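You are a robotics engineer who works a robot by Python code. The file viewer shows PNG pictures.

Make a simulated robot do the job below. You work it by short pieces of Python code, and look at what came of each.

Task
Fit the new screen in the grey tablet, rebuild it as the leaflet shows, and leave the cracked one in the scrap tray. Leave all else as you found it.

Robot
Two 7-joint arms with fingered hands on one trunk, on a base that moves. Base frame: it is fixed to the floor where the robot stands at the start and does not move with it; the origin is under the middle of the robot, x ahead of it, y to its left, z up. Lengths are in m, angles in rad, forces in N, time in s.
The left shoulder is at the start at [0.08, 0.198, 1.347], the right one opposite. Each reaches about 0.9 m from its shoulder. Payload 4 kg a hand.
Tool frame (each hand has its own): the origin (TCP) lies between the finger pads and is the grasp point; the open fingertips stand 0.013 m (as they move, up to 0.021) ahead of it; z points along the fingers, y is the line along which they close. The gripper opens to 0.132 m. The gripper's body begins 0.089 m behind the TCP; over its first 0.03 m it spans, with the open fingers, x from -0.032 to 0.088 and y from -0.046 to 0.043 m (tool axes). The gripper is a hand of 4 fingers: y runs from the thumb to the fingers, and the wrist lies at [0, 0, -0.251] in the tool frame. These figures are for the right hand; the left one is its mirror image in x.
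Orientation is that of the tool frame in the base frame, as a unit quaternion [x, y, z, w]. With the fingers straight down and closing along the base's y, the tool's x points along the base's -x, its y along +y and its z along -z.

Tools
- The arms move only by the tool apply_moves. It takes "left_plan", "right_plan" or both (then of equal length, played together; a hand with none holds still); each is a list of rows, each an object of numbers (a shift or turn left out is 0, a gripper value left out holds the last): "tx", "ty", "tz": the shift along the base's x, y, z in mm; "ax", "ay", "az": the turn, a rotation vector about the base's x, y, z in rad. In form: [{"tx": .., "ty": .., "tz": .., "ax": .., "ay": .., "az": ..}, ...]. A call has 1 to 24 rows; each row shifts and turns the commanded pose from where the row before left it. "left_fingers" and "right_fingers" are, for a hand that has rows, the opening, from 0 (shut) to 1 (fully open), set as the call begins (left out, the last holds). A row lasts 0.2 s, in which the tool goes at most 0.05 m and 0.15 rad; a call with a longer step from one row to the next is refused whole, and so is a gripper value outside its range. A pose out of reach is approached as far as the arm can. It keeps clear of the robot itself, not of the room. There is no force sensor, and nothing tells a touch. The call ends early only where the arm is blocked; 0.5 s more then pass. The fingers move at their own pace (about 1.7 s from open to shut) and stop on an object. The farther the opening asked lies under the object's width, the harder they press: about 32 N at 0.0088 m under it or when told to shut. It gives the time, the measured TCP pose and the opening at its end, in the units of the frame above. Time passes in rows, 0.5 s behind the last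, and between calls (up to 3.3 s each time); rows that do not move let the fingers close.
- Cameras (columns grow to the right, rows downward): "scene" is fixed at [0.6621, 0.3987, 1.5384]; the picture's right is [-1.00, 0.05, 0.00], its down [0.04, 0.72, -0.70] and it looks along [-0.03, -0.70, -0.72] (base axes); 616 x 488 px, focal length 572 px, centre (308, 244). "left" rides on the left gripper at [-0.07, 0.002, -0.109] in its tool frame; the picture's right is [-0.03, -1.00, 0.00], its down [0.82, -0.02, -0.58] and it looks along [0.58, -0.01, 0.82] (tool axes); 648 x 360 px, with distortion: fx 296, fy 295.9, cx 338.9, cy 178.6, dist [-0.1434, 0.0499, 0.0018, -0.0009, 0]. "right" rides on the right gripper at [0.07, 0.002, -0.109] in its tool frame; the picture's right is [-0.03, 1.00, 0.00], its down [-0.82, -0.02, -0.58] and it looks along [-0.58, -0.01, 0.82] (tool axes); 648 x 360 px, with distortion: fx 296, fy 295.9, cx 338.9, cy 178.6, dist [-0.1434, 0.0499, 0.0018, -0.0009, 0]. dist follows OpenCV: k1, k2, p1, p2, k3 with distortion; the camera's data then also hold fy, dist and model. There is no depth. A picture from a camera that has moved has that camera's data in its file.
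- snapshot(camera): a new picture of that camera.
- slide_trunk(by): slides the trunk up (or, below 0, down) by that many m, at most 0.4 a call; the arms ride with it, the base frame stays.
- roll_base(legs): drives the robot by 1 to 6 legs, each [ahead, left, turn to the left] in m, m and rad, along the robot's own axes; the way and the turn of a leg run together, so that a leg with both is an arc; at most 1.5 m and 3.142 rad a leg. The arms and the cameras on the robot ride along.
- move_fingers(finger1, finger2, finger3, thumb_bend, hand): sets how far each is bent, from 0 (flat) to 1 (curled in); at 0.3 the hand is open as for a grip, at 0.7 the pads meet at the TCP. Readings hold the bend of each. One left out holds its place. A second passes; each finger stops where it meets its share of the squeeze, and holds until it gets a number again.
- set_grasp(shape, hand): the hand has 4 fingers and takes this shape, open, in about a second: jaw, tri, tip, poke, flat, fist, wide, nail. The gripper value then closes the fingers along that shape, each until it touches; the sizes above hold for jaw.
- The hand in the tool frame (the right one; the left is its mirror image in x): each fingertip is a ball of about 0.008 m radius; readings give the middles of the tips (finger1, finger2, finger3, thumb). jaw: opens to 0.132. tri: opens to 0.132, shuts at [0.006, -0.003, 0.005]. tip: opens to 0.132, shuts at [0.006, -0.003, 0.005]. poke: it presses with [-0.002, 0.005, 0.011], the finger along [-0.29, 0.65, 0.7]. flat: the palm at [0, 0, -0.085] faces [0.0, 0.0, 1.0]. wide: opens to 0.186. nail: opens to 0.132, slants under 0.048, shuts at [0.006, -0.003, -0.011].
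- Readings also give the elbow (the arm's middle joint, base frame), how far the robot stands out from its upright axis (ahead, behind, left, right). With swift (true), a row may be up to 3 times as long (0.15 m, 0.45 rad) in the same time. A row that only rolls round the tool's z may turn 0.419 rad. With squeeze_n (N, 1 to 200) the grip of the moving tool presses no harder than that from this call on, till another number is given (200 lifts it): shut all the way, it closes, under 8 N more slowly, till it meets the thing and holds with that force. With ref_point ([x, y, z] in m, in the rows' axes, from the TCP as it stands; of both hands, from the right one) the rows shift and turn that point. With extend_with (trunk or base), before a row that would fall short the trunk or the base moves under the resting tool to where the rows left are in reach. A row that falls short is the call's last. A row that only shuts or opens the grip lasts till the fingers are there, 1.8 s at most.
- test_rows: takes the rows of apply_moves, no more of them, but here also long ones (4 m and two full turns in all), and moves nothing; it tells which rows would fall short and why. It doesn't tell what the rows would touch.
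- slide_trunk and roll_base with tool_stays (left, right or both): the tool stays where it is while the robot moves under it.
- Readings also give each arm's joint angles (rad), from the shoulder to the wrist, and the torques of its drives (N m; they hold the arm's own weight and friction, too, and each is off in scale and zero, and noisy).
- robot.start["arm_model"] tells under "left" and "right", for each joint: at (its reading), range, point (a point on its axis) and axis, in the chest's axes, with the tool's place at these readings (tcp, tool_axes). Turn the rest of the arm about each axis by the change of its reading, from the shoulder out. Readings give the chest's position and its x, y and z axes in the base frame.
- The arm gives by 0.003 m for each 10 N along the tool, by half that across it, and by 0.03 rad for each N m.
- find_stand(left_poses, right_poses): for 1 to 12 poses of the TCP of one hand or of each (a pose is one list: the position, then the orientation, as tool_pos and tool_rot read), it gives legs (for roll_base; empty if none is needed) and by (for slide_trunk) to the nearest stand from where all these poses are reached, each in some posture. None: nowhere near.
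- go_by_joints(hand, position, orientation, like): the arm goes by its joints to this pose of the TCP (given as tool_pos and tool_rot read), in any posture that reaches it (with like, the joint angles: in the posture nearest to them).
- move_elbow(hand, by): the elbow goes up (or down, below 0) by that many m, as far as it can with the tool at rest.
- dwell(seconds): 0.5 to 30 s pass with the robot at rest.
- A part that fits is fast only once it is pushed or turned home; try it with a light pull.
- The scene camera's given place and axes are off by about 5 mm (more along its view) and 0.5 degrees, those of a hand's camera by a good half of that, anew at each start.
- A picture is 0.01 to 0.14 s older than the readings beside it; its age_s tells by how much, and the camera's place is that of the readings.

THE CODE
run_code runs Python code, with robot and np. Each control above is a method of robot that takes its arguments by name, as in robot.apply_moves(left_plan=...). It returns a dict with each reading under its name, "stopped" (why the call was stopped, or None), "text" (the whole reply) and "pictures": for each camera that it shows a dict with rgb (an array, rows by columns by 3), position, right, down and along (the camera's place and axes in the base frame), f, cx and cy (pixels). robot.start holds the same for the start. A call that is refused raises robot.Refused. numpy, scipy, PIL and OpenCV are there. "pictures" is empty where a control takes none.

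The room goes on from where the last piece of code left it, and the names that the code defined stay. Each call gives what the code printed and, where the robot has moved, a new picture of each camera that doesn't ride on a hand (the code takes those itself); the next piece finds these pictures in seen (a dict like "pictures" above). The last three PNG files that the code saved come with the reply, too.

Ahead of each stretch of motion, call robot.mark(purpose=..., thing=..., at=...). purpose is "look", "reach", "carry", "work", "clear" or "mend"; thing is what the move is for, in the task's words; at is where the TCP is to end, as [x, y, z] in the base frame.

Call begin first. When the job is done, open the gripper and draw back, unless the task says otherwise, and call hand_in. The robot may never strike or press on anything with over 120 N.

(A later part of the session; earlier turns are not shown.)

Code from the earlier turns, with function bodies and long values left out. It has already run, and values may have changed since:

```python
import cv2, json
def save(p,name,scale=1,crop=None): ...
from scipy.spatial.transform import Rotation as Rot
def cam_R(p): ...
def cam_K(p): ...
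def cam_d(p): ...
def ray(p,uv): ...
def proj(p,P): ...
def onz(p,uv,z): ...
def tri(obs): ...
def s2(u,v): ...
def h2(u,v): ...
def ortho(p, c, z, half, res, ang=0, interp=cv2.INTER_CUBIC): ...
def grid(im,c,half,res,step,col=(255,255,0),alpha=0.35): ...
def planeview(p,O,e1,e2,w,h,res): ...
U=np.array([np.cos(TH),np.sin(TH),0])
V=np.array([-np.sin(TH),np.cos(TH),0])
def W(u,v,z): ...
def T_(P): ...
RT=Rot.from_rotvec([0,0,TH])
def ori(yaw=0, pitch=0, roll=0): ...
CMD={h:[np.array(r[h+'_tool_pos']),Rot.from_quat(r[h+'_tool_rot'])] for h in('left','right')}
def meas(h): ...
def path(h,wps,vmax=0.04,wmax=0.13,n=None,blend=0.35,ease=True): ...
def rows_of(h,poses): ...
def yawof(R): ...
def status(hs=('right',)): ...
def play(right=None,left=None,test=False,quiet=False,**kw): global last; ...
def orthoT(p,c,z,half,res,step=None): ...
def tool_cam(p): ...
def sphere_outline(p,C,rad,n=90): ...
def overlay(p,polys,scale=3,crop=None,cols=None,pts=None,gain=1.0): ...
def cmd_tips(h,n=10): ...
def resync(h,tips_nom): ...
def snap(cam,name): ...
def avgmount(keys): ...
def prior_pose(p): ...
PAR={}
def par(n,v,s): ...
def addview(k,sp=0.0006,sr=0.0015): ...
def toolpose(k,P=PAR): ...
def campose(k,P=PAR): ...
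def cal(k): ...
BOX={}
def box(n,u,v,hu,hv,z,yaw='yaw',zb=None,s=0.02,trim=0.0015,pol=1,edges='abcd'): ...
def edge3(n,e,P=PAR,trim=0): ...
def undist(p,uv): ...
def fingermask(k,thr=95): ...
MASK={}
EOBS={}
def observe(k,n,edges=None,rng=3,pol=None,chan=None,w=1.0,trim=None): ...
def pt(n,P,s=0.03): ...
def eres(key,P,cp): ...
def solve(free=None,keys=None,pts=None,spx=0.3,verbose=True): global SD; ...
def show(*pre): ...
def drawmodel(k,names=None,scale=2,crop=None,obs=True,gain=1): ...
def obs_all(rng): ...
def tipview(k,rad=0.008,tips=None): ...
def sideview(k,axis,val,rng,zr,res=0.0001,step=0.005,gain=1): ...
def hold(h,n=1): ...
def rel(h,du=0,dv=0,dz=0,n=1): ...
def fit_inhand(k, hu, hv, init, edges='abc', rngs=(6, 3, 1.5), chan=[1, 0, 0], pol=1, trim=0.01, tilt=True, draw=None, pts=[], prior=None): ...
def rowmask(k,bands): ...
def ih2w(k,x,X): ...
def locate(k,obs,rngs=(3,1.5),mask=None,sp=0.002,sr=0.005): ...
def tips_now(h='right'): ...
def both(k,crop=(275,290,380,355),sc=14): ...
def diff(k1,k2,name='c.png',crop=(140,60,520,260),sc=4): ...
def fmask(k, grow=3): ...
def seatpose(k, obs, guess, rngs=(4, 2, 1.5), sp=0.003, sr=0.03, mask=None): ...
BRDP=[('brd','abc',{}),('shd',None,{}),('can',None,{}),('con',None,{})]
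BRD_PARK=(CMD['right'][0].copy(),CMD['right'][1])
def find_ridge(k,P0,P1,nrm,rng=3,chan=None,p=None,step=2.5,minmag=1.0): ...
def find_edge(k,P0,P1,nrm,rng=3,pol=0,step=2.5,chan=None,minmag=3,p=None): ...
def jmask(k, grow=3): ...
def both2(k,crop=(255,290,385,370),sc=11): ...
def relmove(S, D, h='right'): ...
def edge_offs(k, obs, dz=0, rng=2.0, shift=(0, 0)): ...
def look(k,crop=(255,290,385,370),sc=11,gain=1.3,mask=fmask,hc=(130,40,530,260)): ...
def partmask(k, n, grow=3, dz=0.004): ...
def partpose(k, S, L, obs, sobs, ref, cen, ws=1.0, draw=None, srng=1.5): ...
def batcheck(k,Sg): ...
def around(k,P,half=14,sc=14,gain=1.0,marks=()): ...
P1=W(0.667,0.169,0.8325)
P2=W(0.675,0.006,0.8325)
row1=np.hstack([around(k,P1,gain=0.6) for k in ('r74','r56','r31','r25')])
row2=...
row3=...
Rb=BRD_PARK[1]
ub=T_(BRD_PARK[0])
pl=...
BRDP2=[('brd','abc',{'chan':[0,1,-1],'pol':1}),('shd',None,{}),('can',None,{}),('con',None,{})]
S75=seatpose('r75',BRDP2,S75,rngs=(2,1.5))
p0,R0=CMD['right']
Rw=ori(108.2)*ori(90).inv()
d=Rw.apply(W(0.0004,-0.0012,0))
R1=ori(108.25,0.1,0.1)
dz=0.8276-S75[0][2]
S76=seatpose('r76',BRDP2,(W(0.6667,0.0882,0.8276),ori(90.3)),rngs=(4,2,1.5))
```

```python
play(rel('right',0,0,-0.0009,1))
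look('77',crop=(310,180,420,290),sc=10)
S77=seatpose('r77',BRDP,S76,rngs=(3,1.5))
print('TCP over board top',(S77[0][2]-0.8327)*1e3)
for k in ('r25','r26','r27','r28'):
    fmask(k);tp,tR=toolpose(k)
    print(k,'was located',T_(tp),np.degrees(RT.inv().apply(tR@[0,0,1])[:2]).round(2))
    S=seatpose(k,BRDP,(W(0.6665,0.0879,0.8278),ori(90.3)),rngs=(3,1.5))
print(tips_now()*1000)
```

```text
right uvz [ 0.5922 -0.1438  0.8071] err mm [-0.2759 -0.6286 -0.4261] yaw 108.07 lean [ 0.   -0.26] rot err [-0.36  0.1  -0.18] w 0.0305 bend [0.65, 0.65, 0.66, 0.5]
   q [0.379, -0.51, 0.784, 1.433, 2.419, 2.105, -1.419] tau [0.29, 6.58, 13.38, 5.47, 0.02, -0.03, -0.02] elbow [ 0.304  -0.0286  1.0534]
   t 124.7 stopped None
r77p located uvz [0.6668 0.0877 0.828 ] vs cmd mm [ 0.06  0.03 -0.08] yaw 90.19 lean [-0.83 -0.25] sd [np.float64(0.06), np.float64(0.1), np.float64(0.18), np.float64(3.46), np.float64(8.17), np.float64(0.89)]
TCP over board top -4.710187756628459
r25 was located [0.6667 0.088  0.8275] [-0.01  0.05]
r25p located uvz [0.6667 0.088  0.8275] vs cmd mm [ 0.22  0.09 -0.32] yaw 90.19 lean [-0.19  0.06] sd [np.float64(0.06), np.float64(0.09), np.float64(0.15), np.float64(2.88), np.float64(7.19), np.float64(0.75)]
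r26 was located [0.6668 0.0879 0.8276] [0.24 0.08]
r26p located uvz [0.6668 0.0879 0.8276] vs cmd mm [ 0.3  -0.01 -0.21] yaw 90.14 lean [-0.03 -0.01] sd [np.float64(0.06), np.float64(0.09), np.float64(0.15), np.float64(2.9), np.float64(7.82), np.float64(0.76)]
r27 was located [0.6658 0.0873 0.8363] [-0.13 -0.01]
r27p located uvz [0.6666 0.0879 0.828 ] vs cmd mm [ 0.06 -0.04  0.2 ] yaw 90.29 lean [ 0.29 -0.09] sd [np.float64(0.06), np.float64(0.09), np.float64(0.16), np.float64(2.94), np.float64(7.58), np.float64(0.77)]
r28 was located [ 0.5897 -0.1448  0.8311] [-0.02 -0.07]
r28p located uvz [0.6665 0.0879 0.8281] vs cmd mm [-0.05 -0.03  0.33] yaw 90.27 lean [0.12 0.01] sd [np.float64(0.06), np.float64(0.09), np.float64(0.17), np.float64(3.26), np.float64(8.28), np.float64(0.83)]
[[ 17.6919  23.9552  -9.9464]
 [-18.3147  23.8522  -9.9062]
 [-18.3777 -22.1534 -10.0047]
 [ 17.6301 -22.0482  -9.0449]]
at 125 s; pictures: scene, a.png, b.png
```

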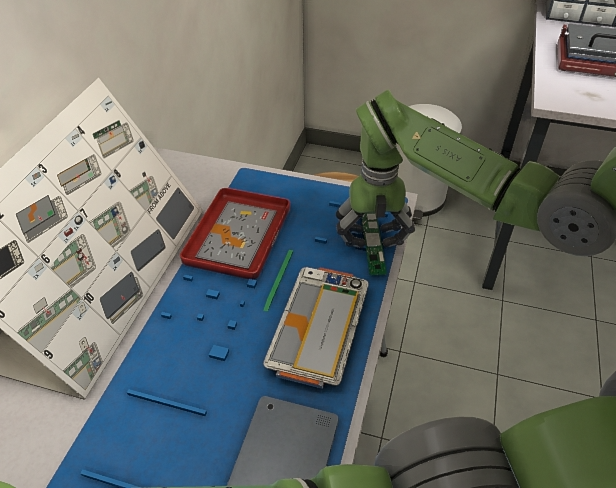

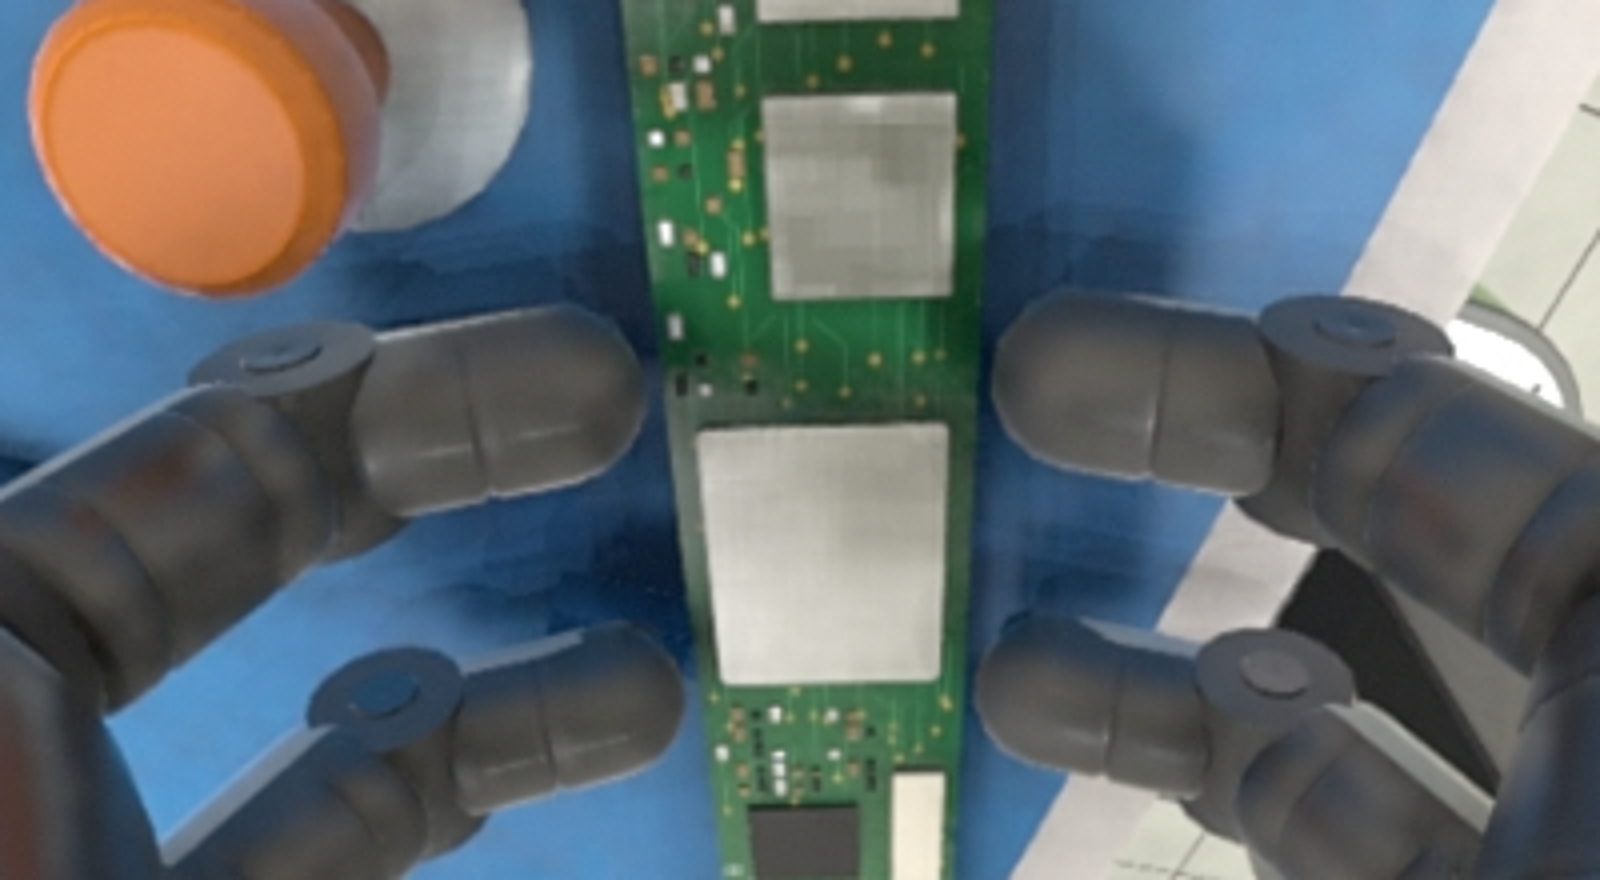

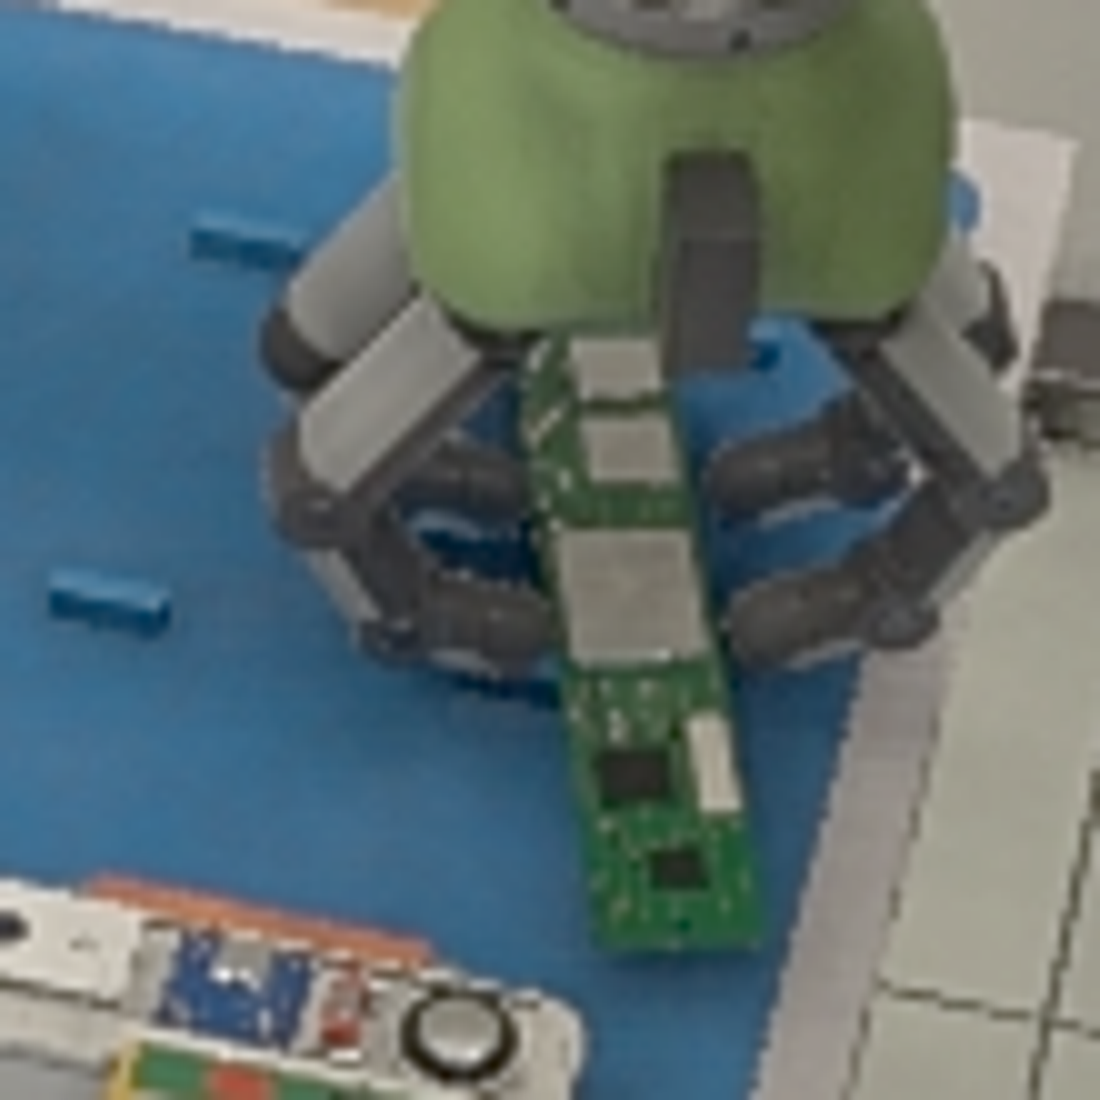

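```python
partmask('r77','brd')
L77=locate('r77',[('pA',None,{}),('mat','c',{}),('frm','d',{})],rngs=(3,1.5))
save(drawmodel('r77',['pA','mat','bA','frm'],scale=2),'a.png')
for k in ('r28','r29','r30','r75','r77'):
    if k not in MASK: fmask(k)
    g=0.8392 if k=='r75' else 0.828
    S=seatpose(k,BRDP2,(W(0.6665,0.0885,g),ori(90.3)),rngs=(3,1.5))
    S=seatpose(k,BRDP[1:],(W(0.6665,0.0885,g),ori(90.3)),rngs=(3,1.5))
    for q in [q for q in EOBS if q[0]==k+'p']: EOBS.pop(q)
```

```text
r77 located uvz [ 0.5925 -0.1434  0.8072] vs cmd mm [ 0.   -0.24 -0.31] yaw 108.07 lean [-0.15 -0.1 ] sd [np.float64(0.36), np.float64(1.83), np.float64(0.89), np.float64(4.15), np.float64(4.27), np.float64(2.54)]
r28p located uvz [0.6664 0.0878 0.8281] vs cmd mm [-0.11 -0.67  0.15] yaw 90.25 lean [-0.5 -0.1] sd [np.float64(0.05), np.float64(0.08), np.float64(0.15), np.float64(2.91), np.float64(7.4), np.float64(0.76)]
r28p located uvz [0.6664 0.0878 0.8281] vs cmd mm [-0.12 -0.67  0.15] yaw 90.25 lean [-0.5 -0.1] sd [np.float64(0.05), np.float64(0.08), np.float64(0.15), np.float64(2.91), np.float64(7.4), np.float64(0.76)]
r29p located uvz [0.6665 0.0885 0.828 ] vs cmd mm [0. 0. 0.] yaw 90.30 lean [0. 0.] sd [np.float64(3.0), np.float64(3.0), np.float64(3.0), np.float64(30.0), np.float64(30.0), np.float64(30.0)]
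r29p located uvz [0.6665 0.0885 0.828 ] vs cmd mm [0. 0. 0.] yaw 90.30 lean [0. 0.] sd [np.float64(3.0), np.float64(3.0), np.float64(3.0), np.float64(30.0), np.float64(30.0), np.float64(30.0)]
r30p located uvz [0.6661 0.0879 0.8279] vs cmd mm [-0.42 -0.55 -0.1 ] yaw 90.22 lean [-0.93 -0.26] sd [np.float64(0.05), np.float64(0.08), np.float64(0.15), np.float64(2.92), np.float64(7.21), np.float64(0.76)]
r30p located uvz [0.6661 0.0879 0.8279] vs cmd mm [-0.42 -0.55 -0.1 ] yaw 90.22 lean [-0.93 -0.26] sd [np.float64(0.05), np.float64(0.08), np.float64(0.15), np.float64(2.92), np.float64(7.21), np.float64(0.76)]
r75p located uvz [0.6664 0.0894 0.8392] vs cmd mm [-0.07  0.93 -0.02] yaw 90.14 lean [-1.17 -0.3 ] sd [np.float64(0.06), np.float64(0.07), np.float64(0.17), np.float64(3.37), np.float64(8.06), np.float64(0.79)]
r75p located uvz [0.6664 0.0894 0.8392] vs cmd mm [-0.07  0.93 -0.02] yaw 90.14 lean [-1.17 -0.3 ] sd [np.float64(0.06), np.float64(0.07), np.float64(0.17), np.float64(3.37), np.float64(8.06), np.float64(0.79)]
r77p located uvz [0.6665 0.0885 0.828 ] vs cmd mm [0. 0. 0.] yaw 90.30 lean [0. 0.] sd [np.float64(3.0), np.float64(3.0), np.float64(3.0), np.float64(30.0), np.float64(30.0), np.float64(30.0)]
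r77p located uvz [0.6665 0.0885 0.828 ] vs cmd mm [0. 0. 0.] yaw 90.30 lean [0. 0.] sd [np.float64(3.0), np.float64(3.0), np.float64(3.0), np.float64(30.0), np.float64(30.0), np.float64(30.0)]
at 125 s; pictures: a.png
```

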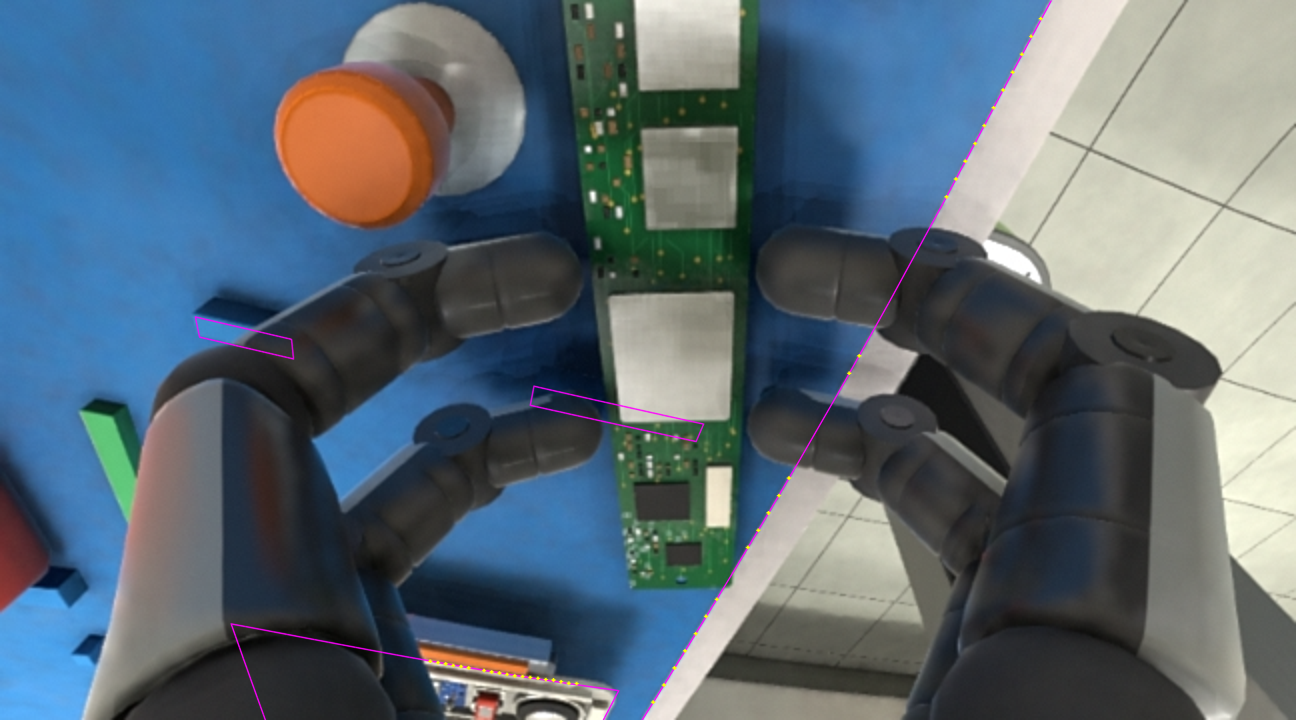

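```python
p0,R0=CMD['right']
Rw=ori(108.2)*ori(90).inv()
R1=Rot.from_rotvec(Rw.apply(-V*np.radians(0.5)+U*np.radians(0.15)))*R0
print(np.degrees(RT.inv().apply(R1.apply([0,0,1]))[:2]))
play([(p0+[0,0,-0.0003],R1)],quiet=True)
play(hold('right',2),right_fingers=0,squeeze_n=10)
look('78',crop=(310,180,420,290),sc=10)
S78=seatpose('r78',BRDP,S77,rngs=(4,2,1.5))
print('TCP over board top',(S78[0][2]-0.8327)*1e3)
print(tips_now()*1000)
```

```text
[0.5281 0.3987]
right uvz [ 0.5911 -0.1439  0.8074] err mm [-1.4133 -0.7071  0.1739] yaw 108.23 lean [0.72 0.41] rot err [ 0.02 -0.19 -0.02] w 0.023 bend [0.69, 0.69, 0.69, 0.52]
   q [0.394, -0.515, 0.778, 1.44, 2.442, 2.096, -1.426] tau [0.09, 5.53, 11.76, 4.4, -0.18, 0.07, -0.04] elbow [ 0.3038 -0.028   1.054 ]
   t 126.8 stopped None
r78p located uvz [0.6663 0.0878 0.8274] vs cmd mm [-0.49  0.03 -0.64] yaw 89.82 lean [-0.36  0.5 ] sd [np.float64(0.06), np.float64(0.11), np.float64(0.18), np.float64(3.38), np.float64(7.76), np.float64(0.83)]
TCP over board top -5.348777917020597
[[ 17.6001  19.8703  -9.9573]
 [-18.422   18.866  -10.0123]
 [-18.3366 -18.1438 -10.108 ]
 [ 17.6357 -20.1389 -10.02  ]]
at 127 s; pictures: scene, a.png, b.png
```

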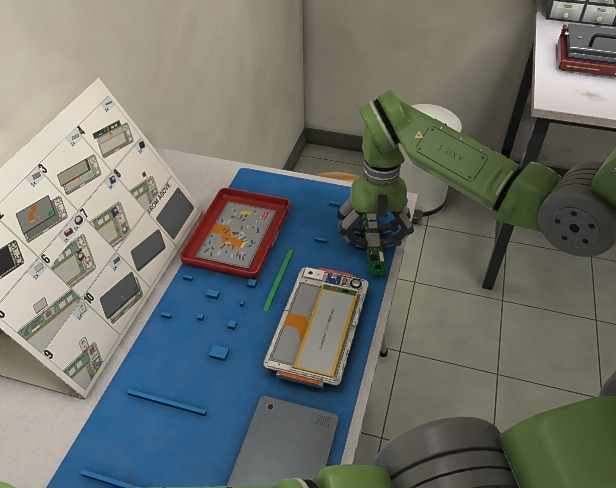

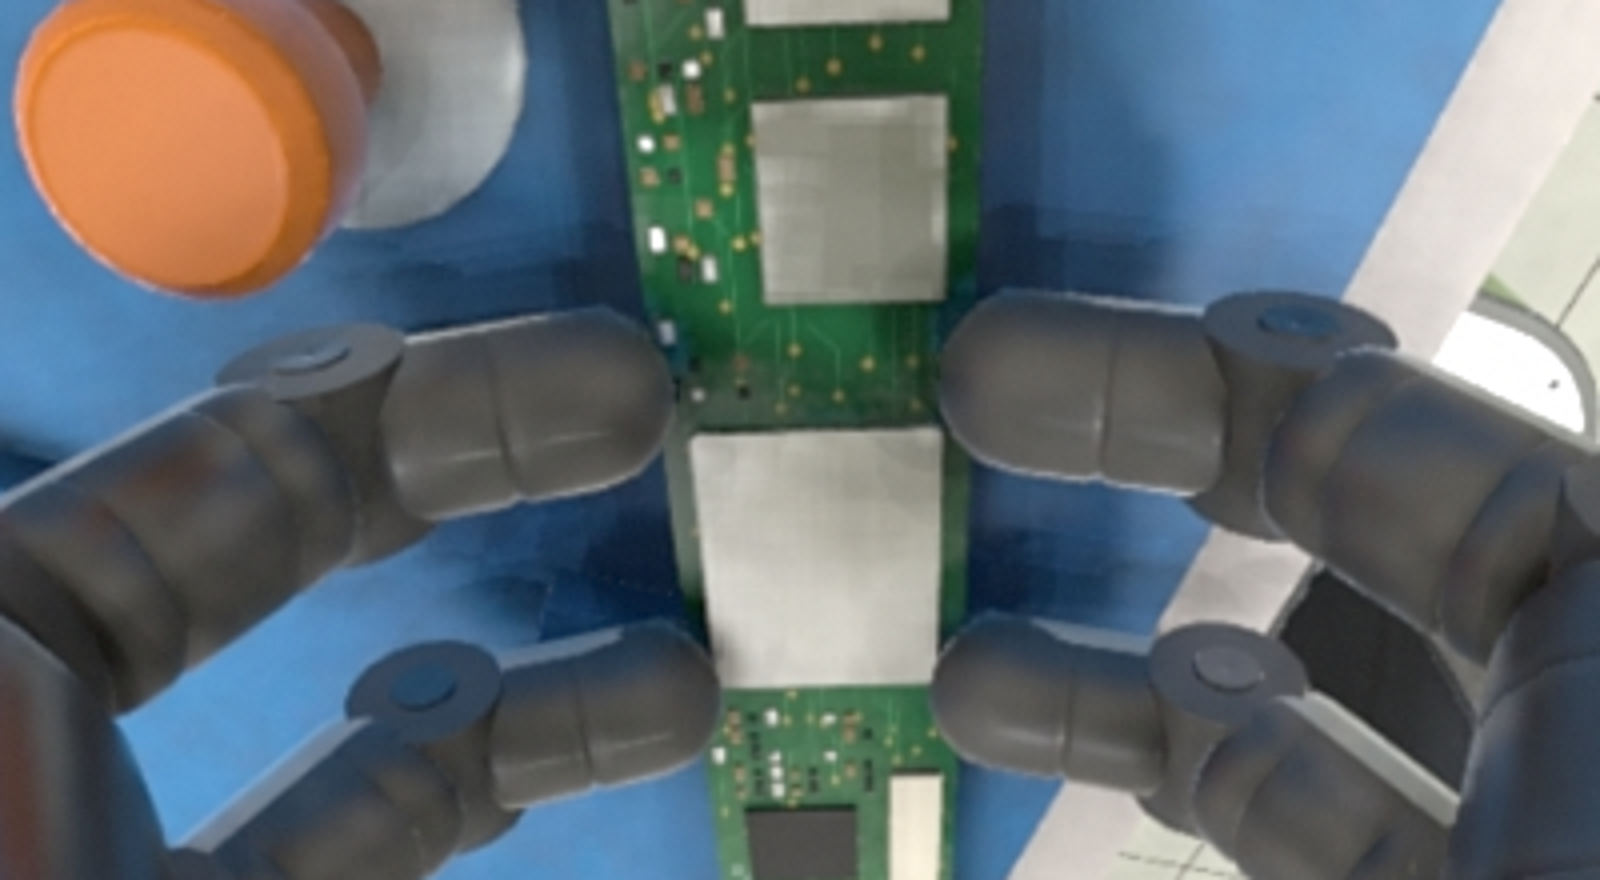

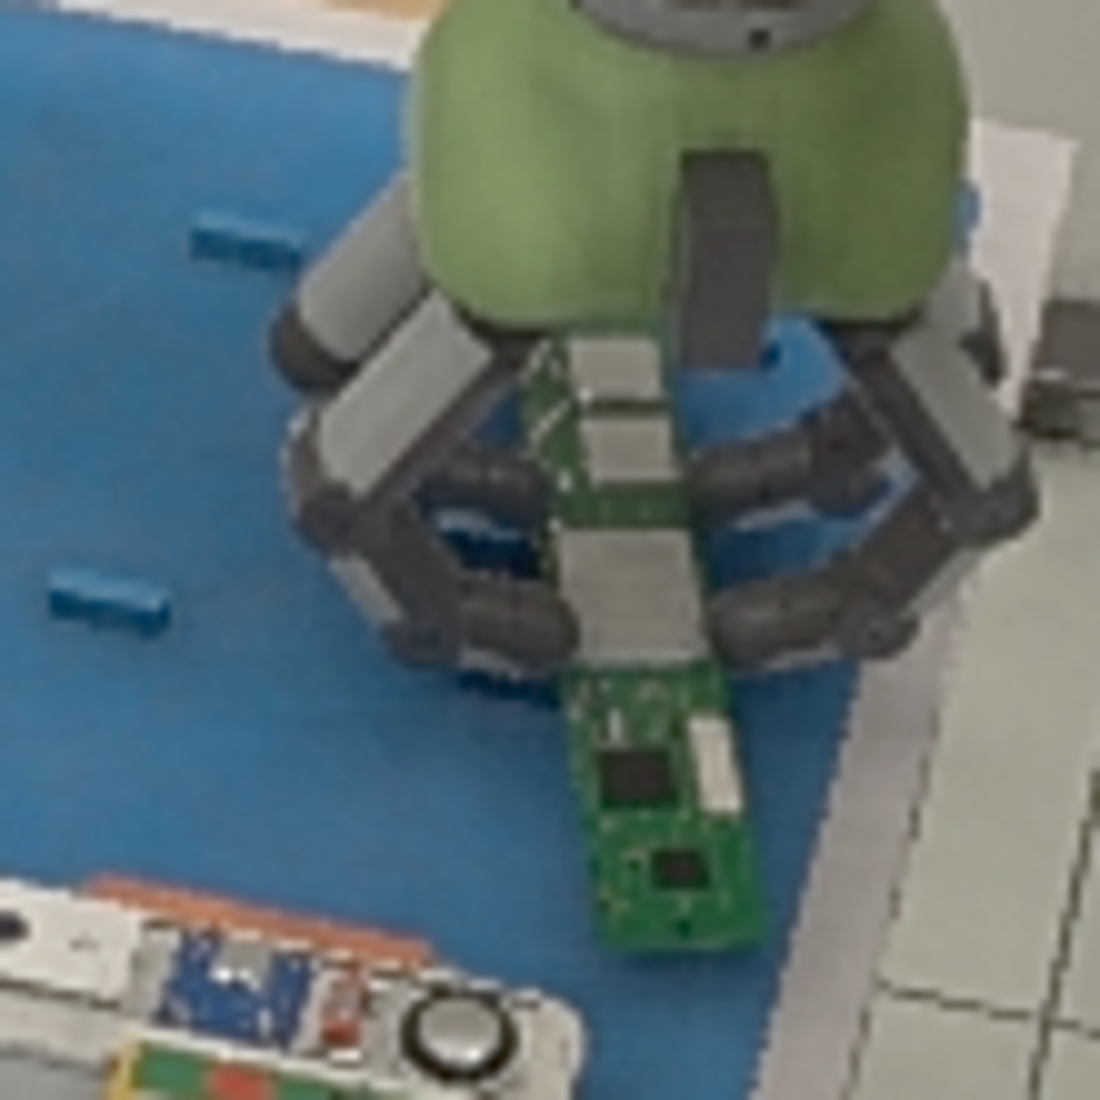

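```python
robot.mark(purpose='carry',thing='main board',at=list(S78[0]))
p0,R0=CMD['right']
play([(p0+[0,0,z],R0) for z in (0.002,0.005,0.009,0.014)])
look('79',crop=(310,180,420,290),sc=10)
S79=seatpose('r79',BRDP,S78,rngs=(4,2,1.5))
print('TCP over board top',(S79[0][2]-0.8327)*1e3)
print(tips_now()*1000)
```

```text
right uvz [ 0.5919 -0.1428  0.8203] err mm [-0.6376  0.4102 -0.9261] yaw 108.23 lean [0.72 0.41] rot err [ 0.02 -0.19 -0.02] w 0.0223 bend [0.69, 0.69, 0.69, 0.52]
   q [0.391, -0.532, 0.815, 1.456, 2.41, 2.149, -1.452] tau [0.08, 7.69, 13.45, 5.05, -0.03, 0.07, -0.02] elbow [ 0.3053 -0.0284  1.0569]
   t 127.9 stopped None
r79p located uvz [0.6664 0.0876 0.8278] vs cmd mm [ 0.09 -0.2   0.42] yaw 89.87 lean [-0.7  -0.24] sd [np.float64(0.06), np.float64(0.1), np.float64(0.18), np.float64(3.52), np.float64(8.1), np.float64(0.87)]
TCP over board top -4.931958210523391
[[ 17.6001  19.8703  -9.9573]
 [-18.4054  19.8658 -10.0233]
 [-18.3366 -18.1438 -10.108 ]
 [ 17.6523 -19.1391 -10.031 ]]
at 128 s; pictures: scene, a.png, b.png
```

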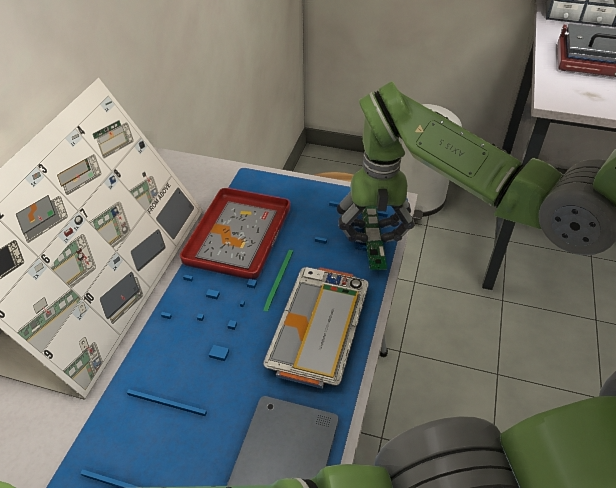

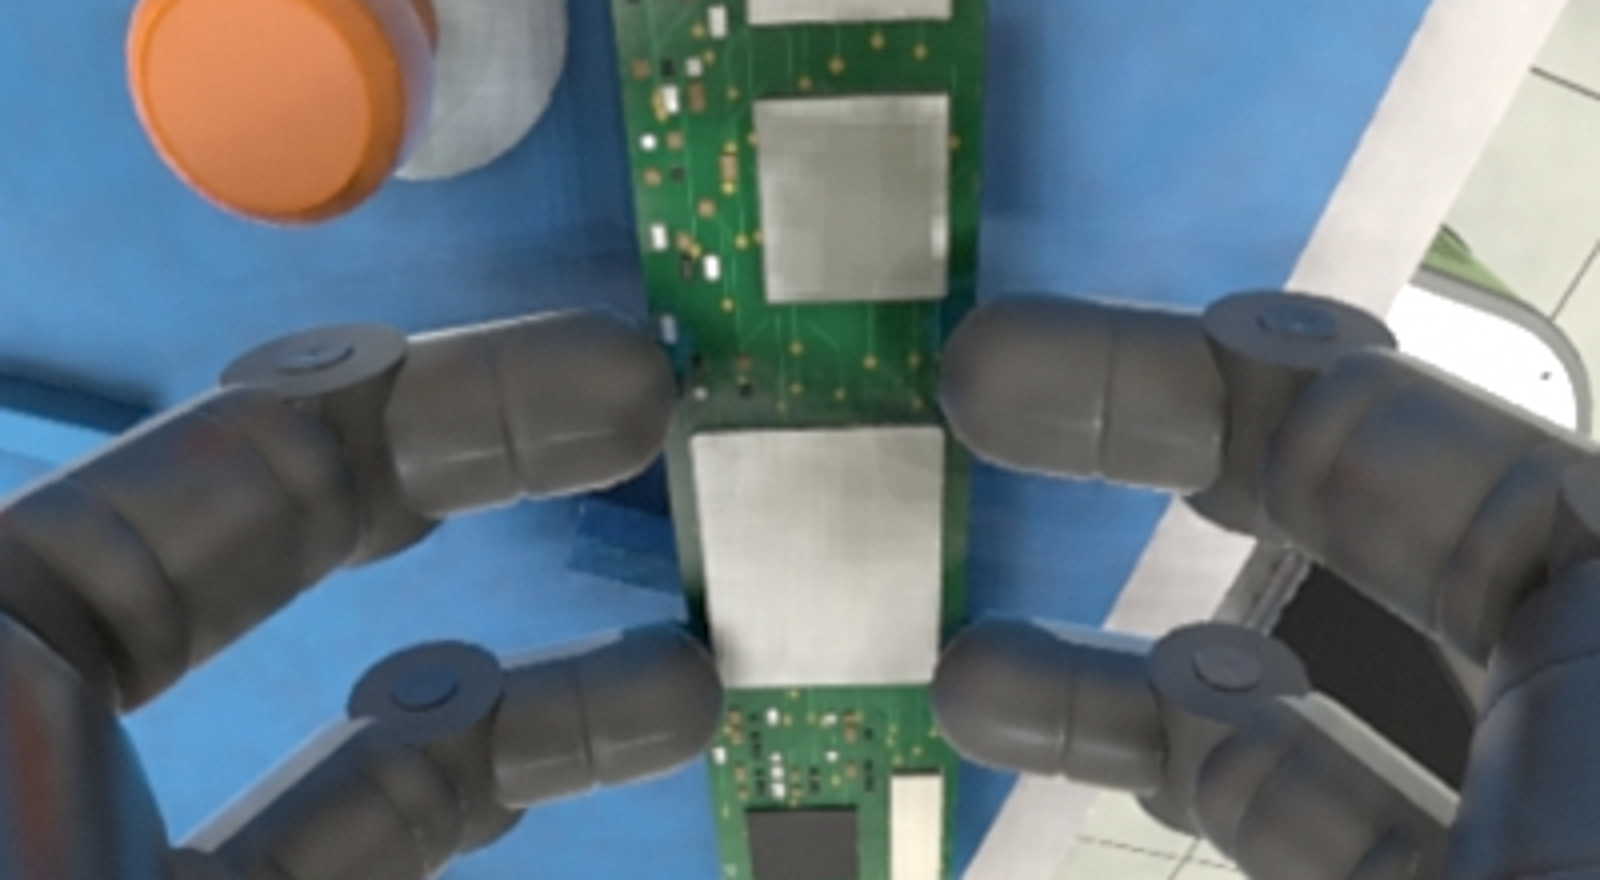

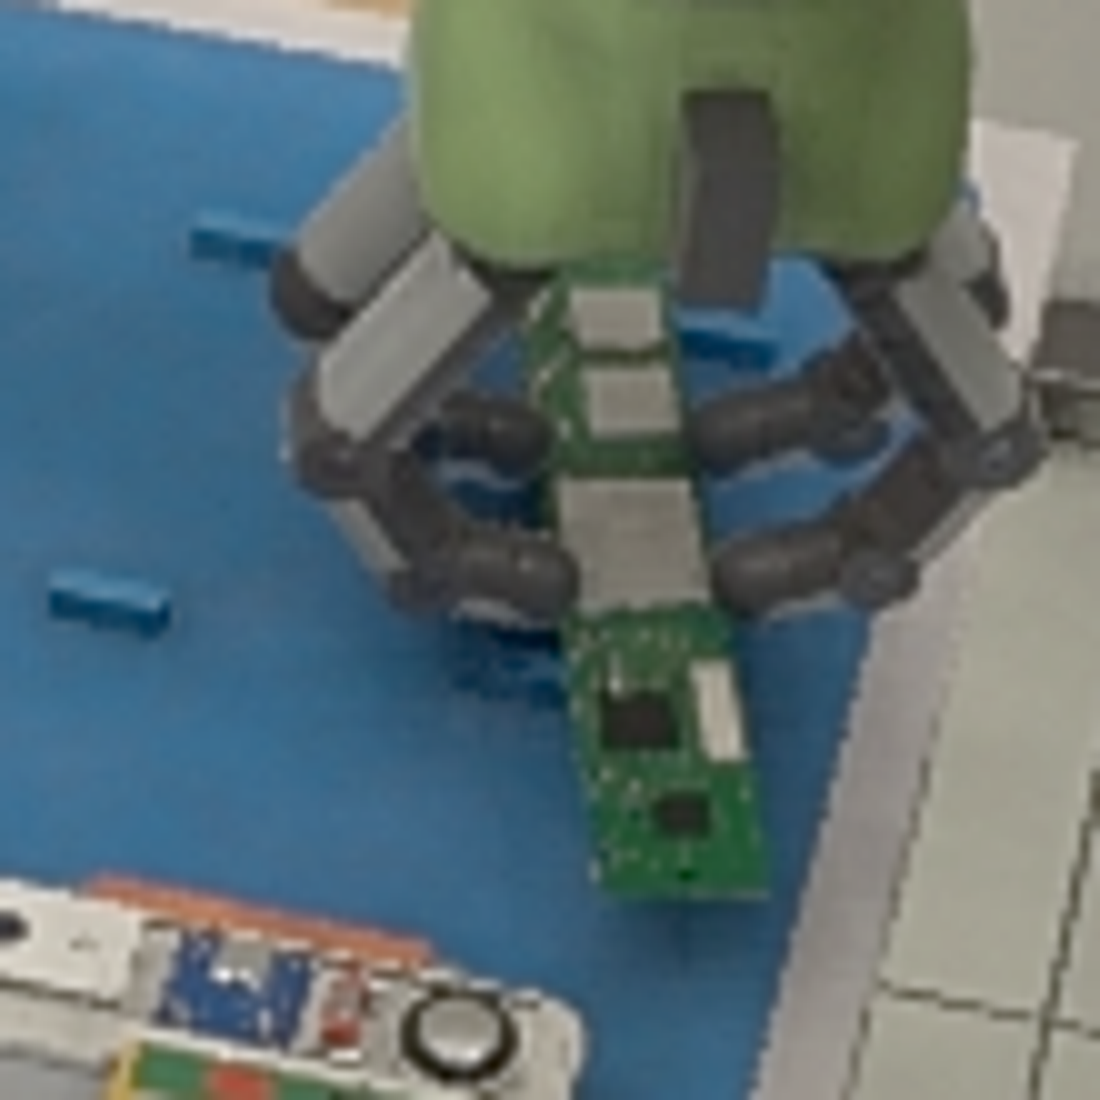

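```python
p0,R0=CMD['right'];u0=T_(p0)
R2=ori(89.95,-0.3,-0.2)
pl=path('right',[(W(u0[0],u0[1],0.853),R0),(W(0.62,-0.05,0.86),ori(100,0,0)),(W(0.6666,0.08,0.856),R2),(W(0.6666,0.0879,0.838),R2)],vmax=0.018)
print(len(pl))
play(pl)
BRDC=(0.6664,0.088,0.8327)
ST3=[('k4',None,{'w':0.6}),('k6',None,{'w':0.6}),('k8',None,{'w':0.6}),('mat','c',{}),('frm','ac',{}),('bai','abc',{}),('bat','c',{})]
look('80')
S80=seatpose('r80',BRDP,S79,rngs=(4,2,1.5));partmask('r80','brd',dz=0.001)
L80=locate('r80',ST3)
save(drawmodel('r80',['k4','k6','k8','mat','frm','bai','bat'],scale=2),'c.png')
print(edge_offs('s11',BRDP))
t,r=partpose('80',S80,L80,BRDP,BRDP,'s11',BRDC)
print(tips_now()*1000)
```

```text
20
right uvz [0.6662 0.0872 0.8372] err mm [-0.4332 -0.6678 -0.8   ] yaw 90.08 lean [-0.13 -0.19] rot err [ 0.01 -0.17  0.13] w 0.022 bend [0.69, 0.69, 0.69, 0.52]
   q [-0.319, -0.213, 0.667, 1.353, 2.314, 2.276, -0.511] tau [0.35, 13.15, 15.02, 5.13, 0.03, 0.01, -0.06] elbow [ 0.3743 -0.0123  1.0529]
   t 132.4 stopped None
r80p located uvz [0.6666 0.0877 0.8277] vs cmd mm [ 0.17  0.15 -0.05] yaw 90.21 lean [-1.06 -0.21] sd [np.float64(0.06), np.float64(0.09), np.float64(0.16), np.float64(3.07), np.float64(7.69), np.float64(0.81)]
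r80 located uvz [0.666  0.0884 0.8365] vs cmd mm [-0.6   0.54 -1.49] yaw 90.19 lean [-0.14 -0.41] sd [np.float64(0.1), np.float64(0.18), np.float64(0.09), np.float64(1.56), np.float64(0.98), np.float64(1.09)]
{'brda': (2.21, 35), 'brdb': (0.04, 5), 'brdc': (0.07, 35), 'shda': (-0.14, 6), 'shdb': (0.21, 5), 'shdc': (0.12, 6), 'shdd': (-0.02, 5), 'cona': (0.05, 4), 'conc': (0.06, 4)}
80 part off seat: uvz mm [-0.68  0.81  8.76] rot about u,v,z deg [-0.17 -1.03 -0.01] sd [0.03 0.06 0.11] [0.15 0.35 0.04] n scene 64
[[ 18.0249  19.7532 -10.2338]
 [-18.0309  19.6332 -10.1605]
 [-18.1601 -18.3472 -10.3597]
 [ 17.8156 -19.3657 -10.2393]]
at 132 s; pictures: scene, a.png, b.png, c.png
```

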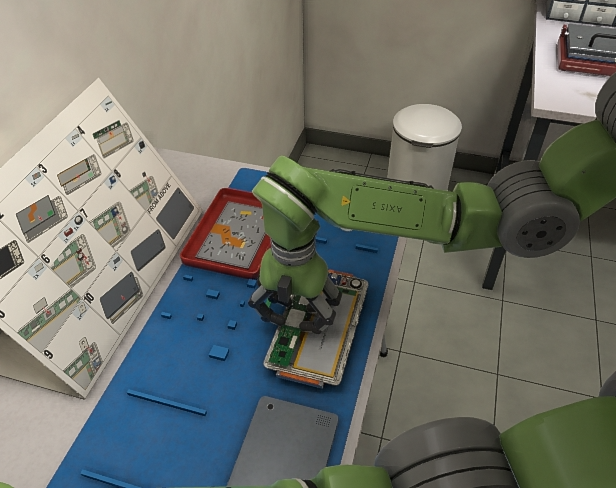

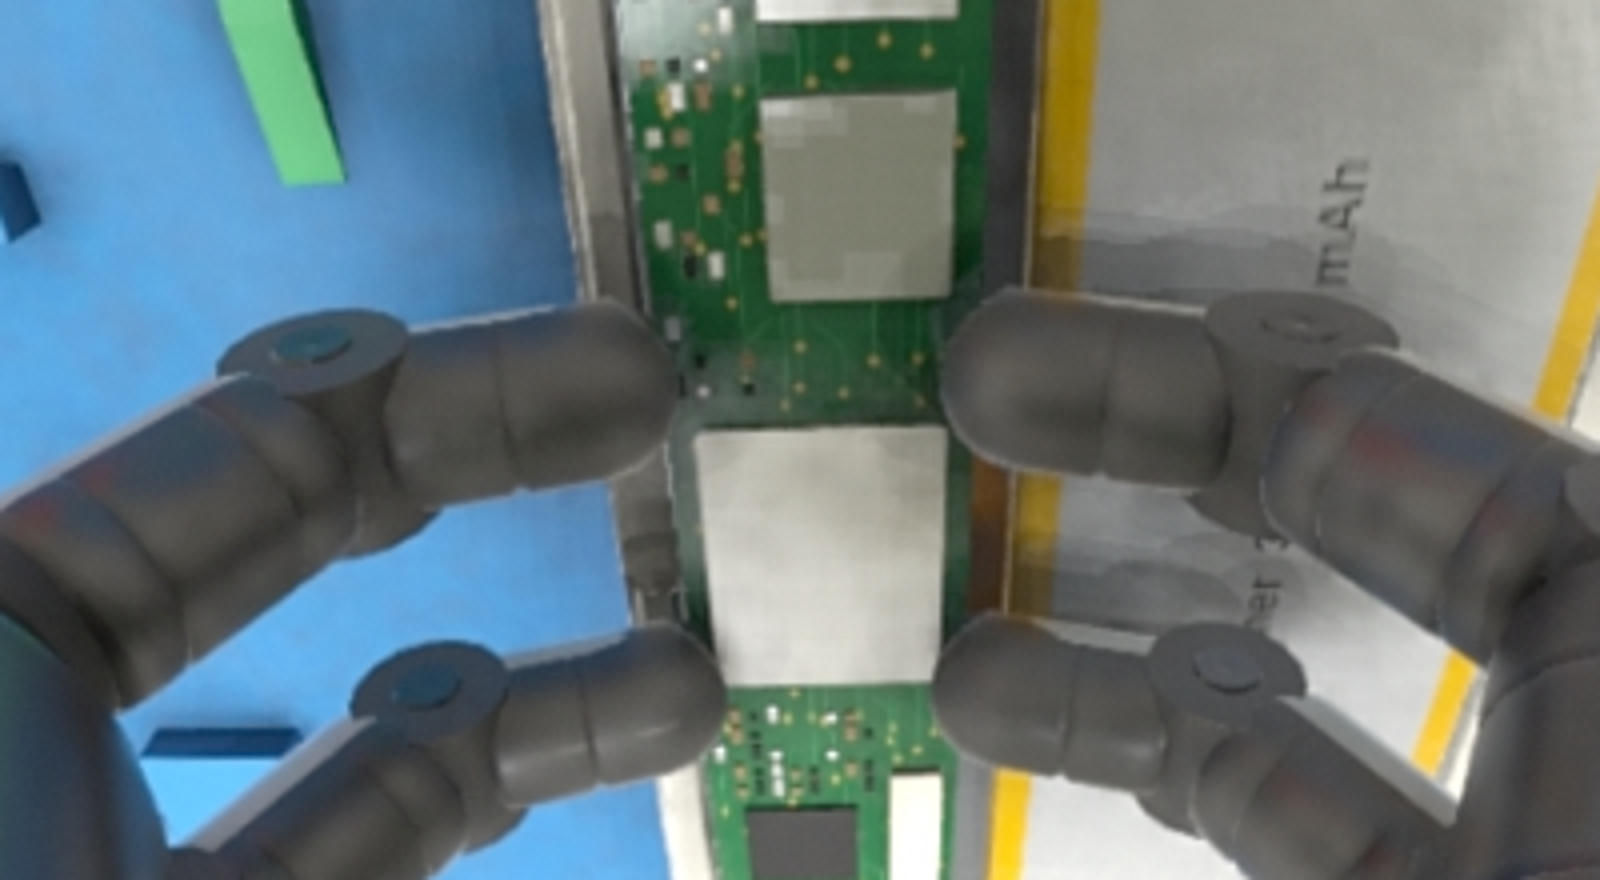

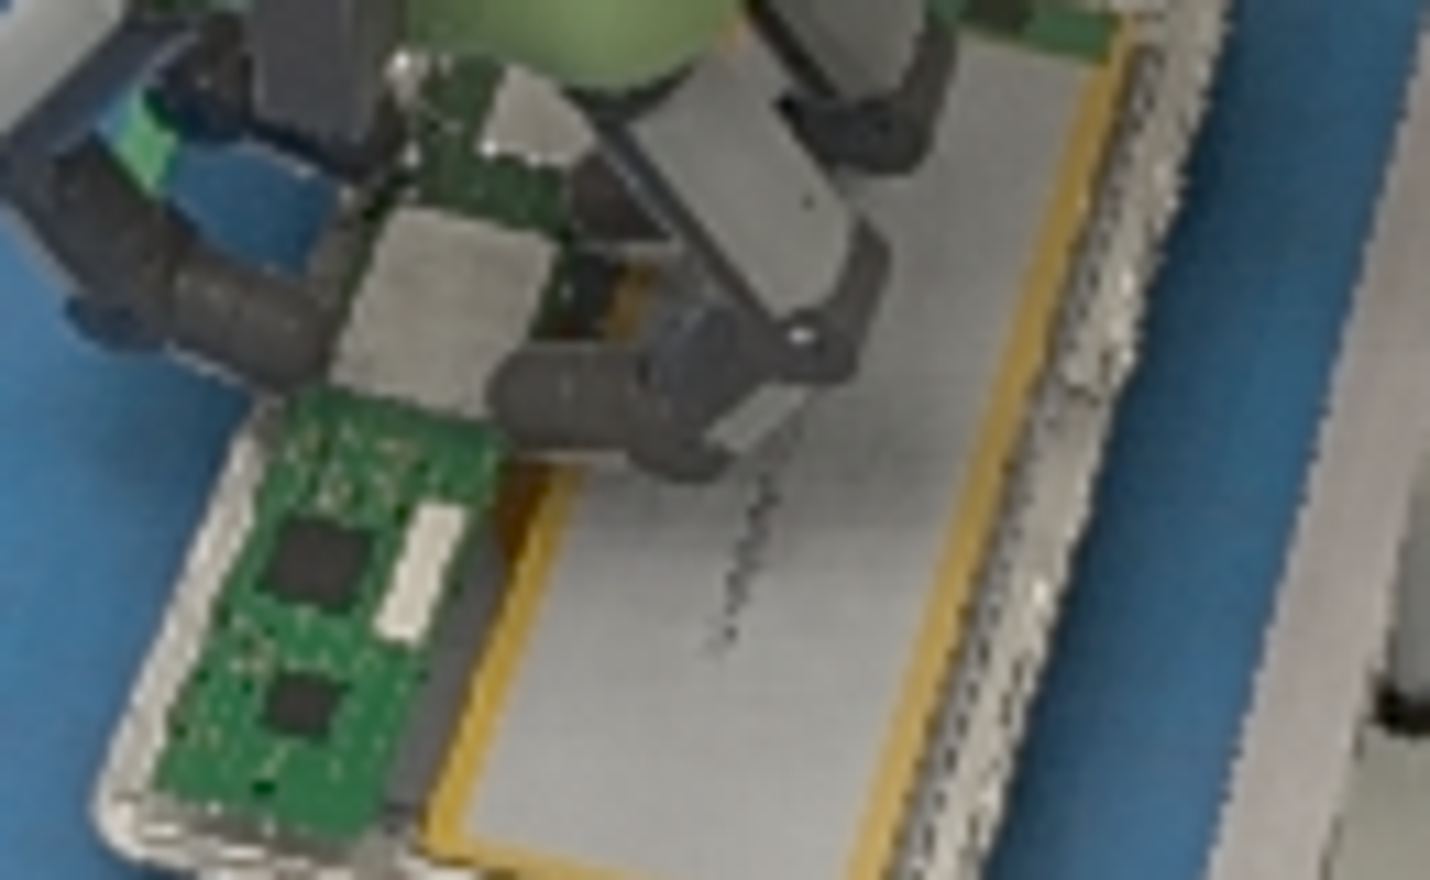

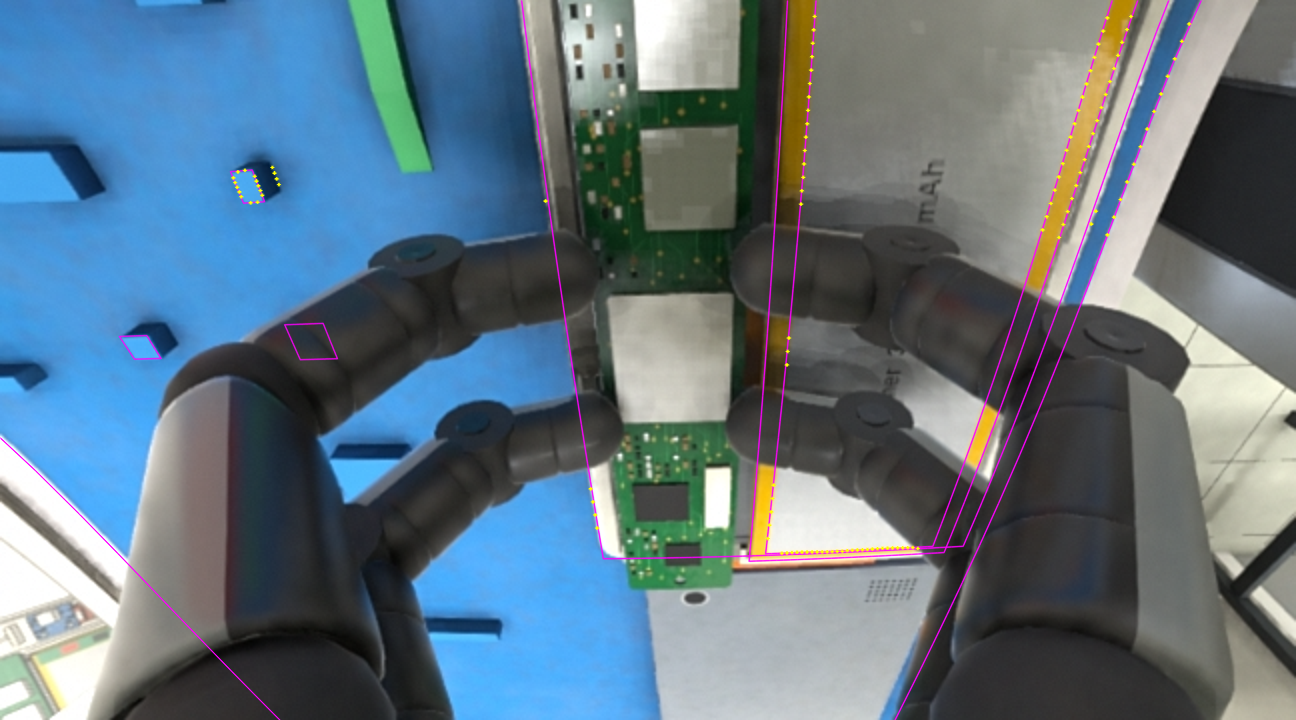

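```python
def tightmask(k):
    mk=np.zeros((360,648),np.uint8)
    L=np.array([(300,112),(300,150),(228,165),(215,182),(165,212),(190,330),(190,360),(40,360),(82,190),(110,170),(185,122),(235,115)])
    L2=np.array([(312,195),(312,232),(255,245),(210,290),(222,360),(150,360),(170,250),(218,202),(255,198)])
    Rr=np.array([(362,112),(362,158),(470,178),(520,210),(480,360),(620,360),(598,170),(560,150),(478,110)])
    R2=np.array([(360,192),(360,230),(425,245),(470,290),(455,360),(520,360),(500,240),(455,195)])
    for P in (L,L2,Rr,R2): cv2.fillPoly(mk,[P.astype(np.int32)],1)
    MASK[k]=cv2.dilate(mk,np.ones((5,5),np.uint8))
ST4=[('k4',None,{'w':0.6}),('k8',None,{'w':0.6}),('k5',None,{'w':0.6}),('mat','c',{}),('frm','ac',{}),('cvp','a',{})]
def brdcheck(k,Sg,new=True):
    if new: look(k)
    tightmask('r'+k)
    S=seatpose('r'+k,BRDP,Sg,rngs=(3,1.5));partmask('r'+k,'brd',dz=0.001,grow=2)
    for q in [q for q in EOBS if q[0]=='r'+k]: EOBS.pop(q)
    L=locate('r'+k,ST4+[('bai','b',{'w':0.5})])
    t,r=partpose(k,S,L,BRDP,[('brd','bc',{})]+BRDP[1:],'s11',BRDC)
    print('   scene only',edge_offs('s'+k,BRDP,dz=t[2]*1e-3,rng=1.5))
    return S,L,t,r
S80,L80,t,r=brdcheck('80',S80,new=False)
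save(drawmodel('r80',['k4','k5','k8','mat','frm','cvp','bai'],scale=2),'a.png')
_=brdcheck('26',S80,new=False)
save(drawmodel('r26',['k4','k5','k8','mat','frm','cvp','bai'],scale=2),'b.png')
_=brdcheck('27',S80,new=False)
```

```text
r80p located uvz [0.6666 0.0877 0.8277] vs cmd mm [ 0.01  0.01 -0.01] yaw 90.21 lean [-1.03 -0.21] sd [np.float64(0.06), np.float64(0.09), np.float64(0.16), np.float64(3.11), np.float64(7.91), np.float64(0.82)]
r80 located uvz [0.6656 0.0887 0.8364] vs cmd mm [-1.01  0.79 -1.6 ] yaw 89.97 lean [ 0.08 -0.51] sd [np.float64(0.09), np.float64(0.17), np.float64(0.07), np.float64(2.23), np.float64(0.64), np.float64(0.72)]
80 part off seat: uvz mm [-1.11  0.93  8.87] rot about u,v,z deg [-0.35 -1.19 -0.24] sd [0.03 0.06 0.11] [0.17 0.44 0.04] n scene 44
   scene only {'brda': (0.14, 23), 'brdb': (0.58, 5), 'brdc': (-0.94, 12), 'shda': (-0.65, 6), 'shdb': (1.28, 5), 'shdc': (-0.76, 6), 'shdd': (0.71, 5), 'cona': (-0.54, 4), 'conc': (-0.69, 4)}
r26p located uvz [0.6668 0.0879 0.8276] vs cmd mm [ 0.16  0.16 -0.11] yaw 90.14 lean [-0.28 -0.05] sd [np.float64(0.06), np.float64(0.09), np.float64(0.15), np.float64(2.96), np.float64(7.98), np.float64(0.76)]
r26 located uvz [0.6667 0.0882 0.8276] vs cmd mm [ 0.95  1.22 -0.23] yaw 90.06 lean [ 0.16 -0.19] sd [np.float64(0.08), np.float64(0.16), np.float64(0.08), np.float64(2.69), np.float64(0.68), np.float64(0.75)]
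26 part off seat: uvz mm [-0.1   0.26  0.03] rot about u,v,z deg [-0.16 -0.05 -0.07] sd [0.03 0.05 0.11] [0.16 0.4  0.04] n scene 55
   scene only {'brda': (1.31, 18), 'brdb': (0.34, 5), 'brdc': (0.33, 20), 'shda': (0.5, 6), 'shdb': (0.34, 5), 'shdc': (0.25, 6), 'shdd': (0.13, 5), 'cona': (0.45, 4), 'conc': (0.48, 4)}
r27p located uvz [0.6665 0.0879 0.828 ] vs cmd mm [-0.07  0.15  0.28] yaw 90.30 lean [ 0.19 -0.09] sd [np.float64(0.06), np.float64(0.09), np.float64(0.16), np.float64(3.02), np.float64(7.73), np.float64(0.77)]
r27 located uvz [0.6653 0.0884 0.8345] vs cmd mm [-0.42  1.47 -2.33] yaw 90.11 lean [ 0.04 -0.07] sd [np.float64(0.09), np.float64(0.17), np.float64(0.08), np.float64(2.65), np.float64(0.66), np.float64(0.72)]
27 part off seat: uvz mm [-1.2   0.54  6.56] rot about u,v,z deg [-0.01  0.34 -0.19] sd [0.03 0.06 0.11] [0.14 0.45 0.03] n scene 46
   scene only {'brda': (0.38, 23), 'brdc': (-1.07, 13), 'shda': (-0.52, 6), 'shdb': (1.28, 5), 'shdc': (-0.61, 6), 'shdd': (0.43, 5), 'cona': (-0.45, 4), 'conc': (-0.64, 4)}
at 132 s; pictures: a.png, b.png
```

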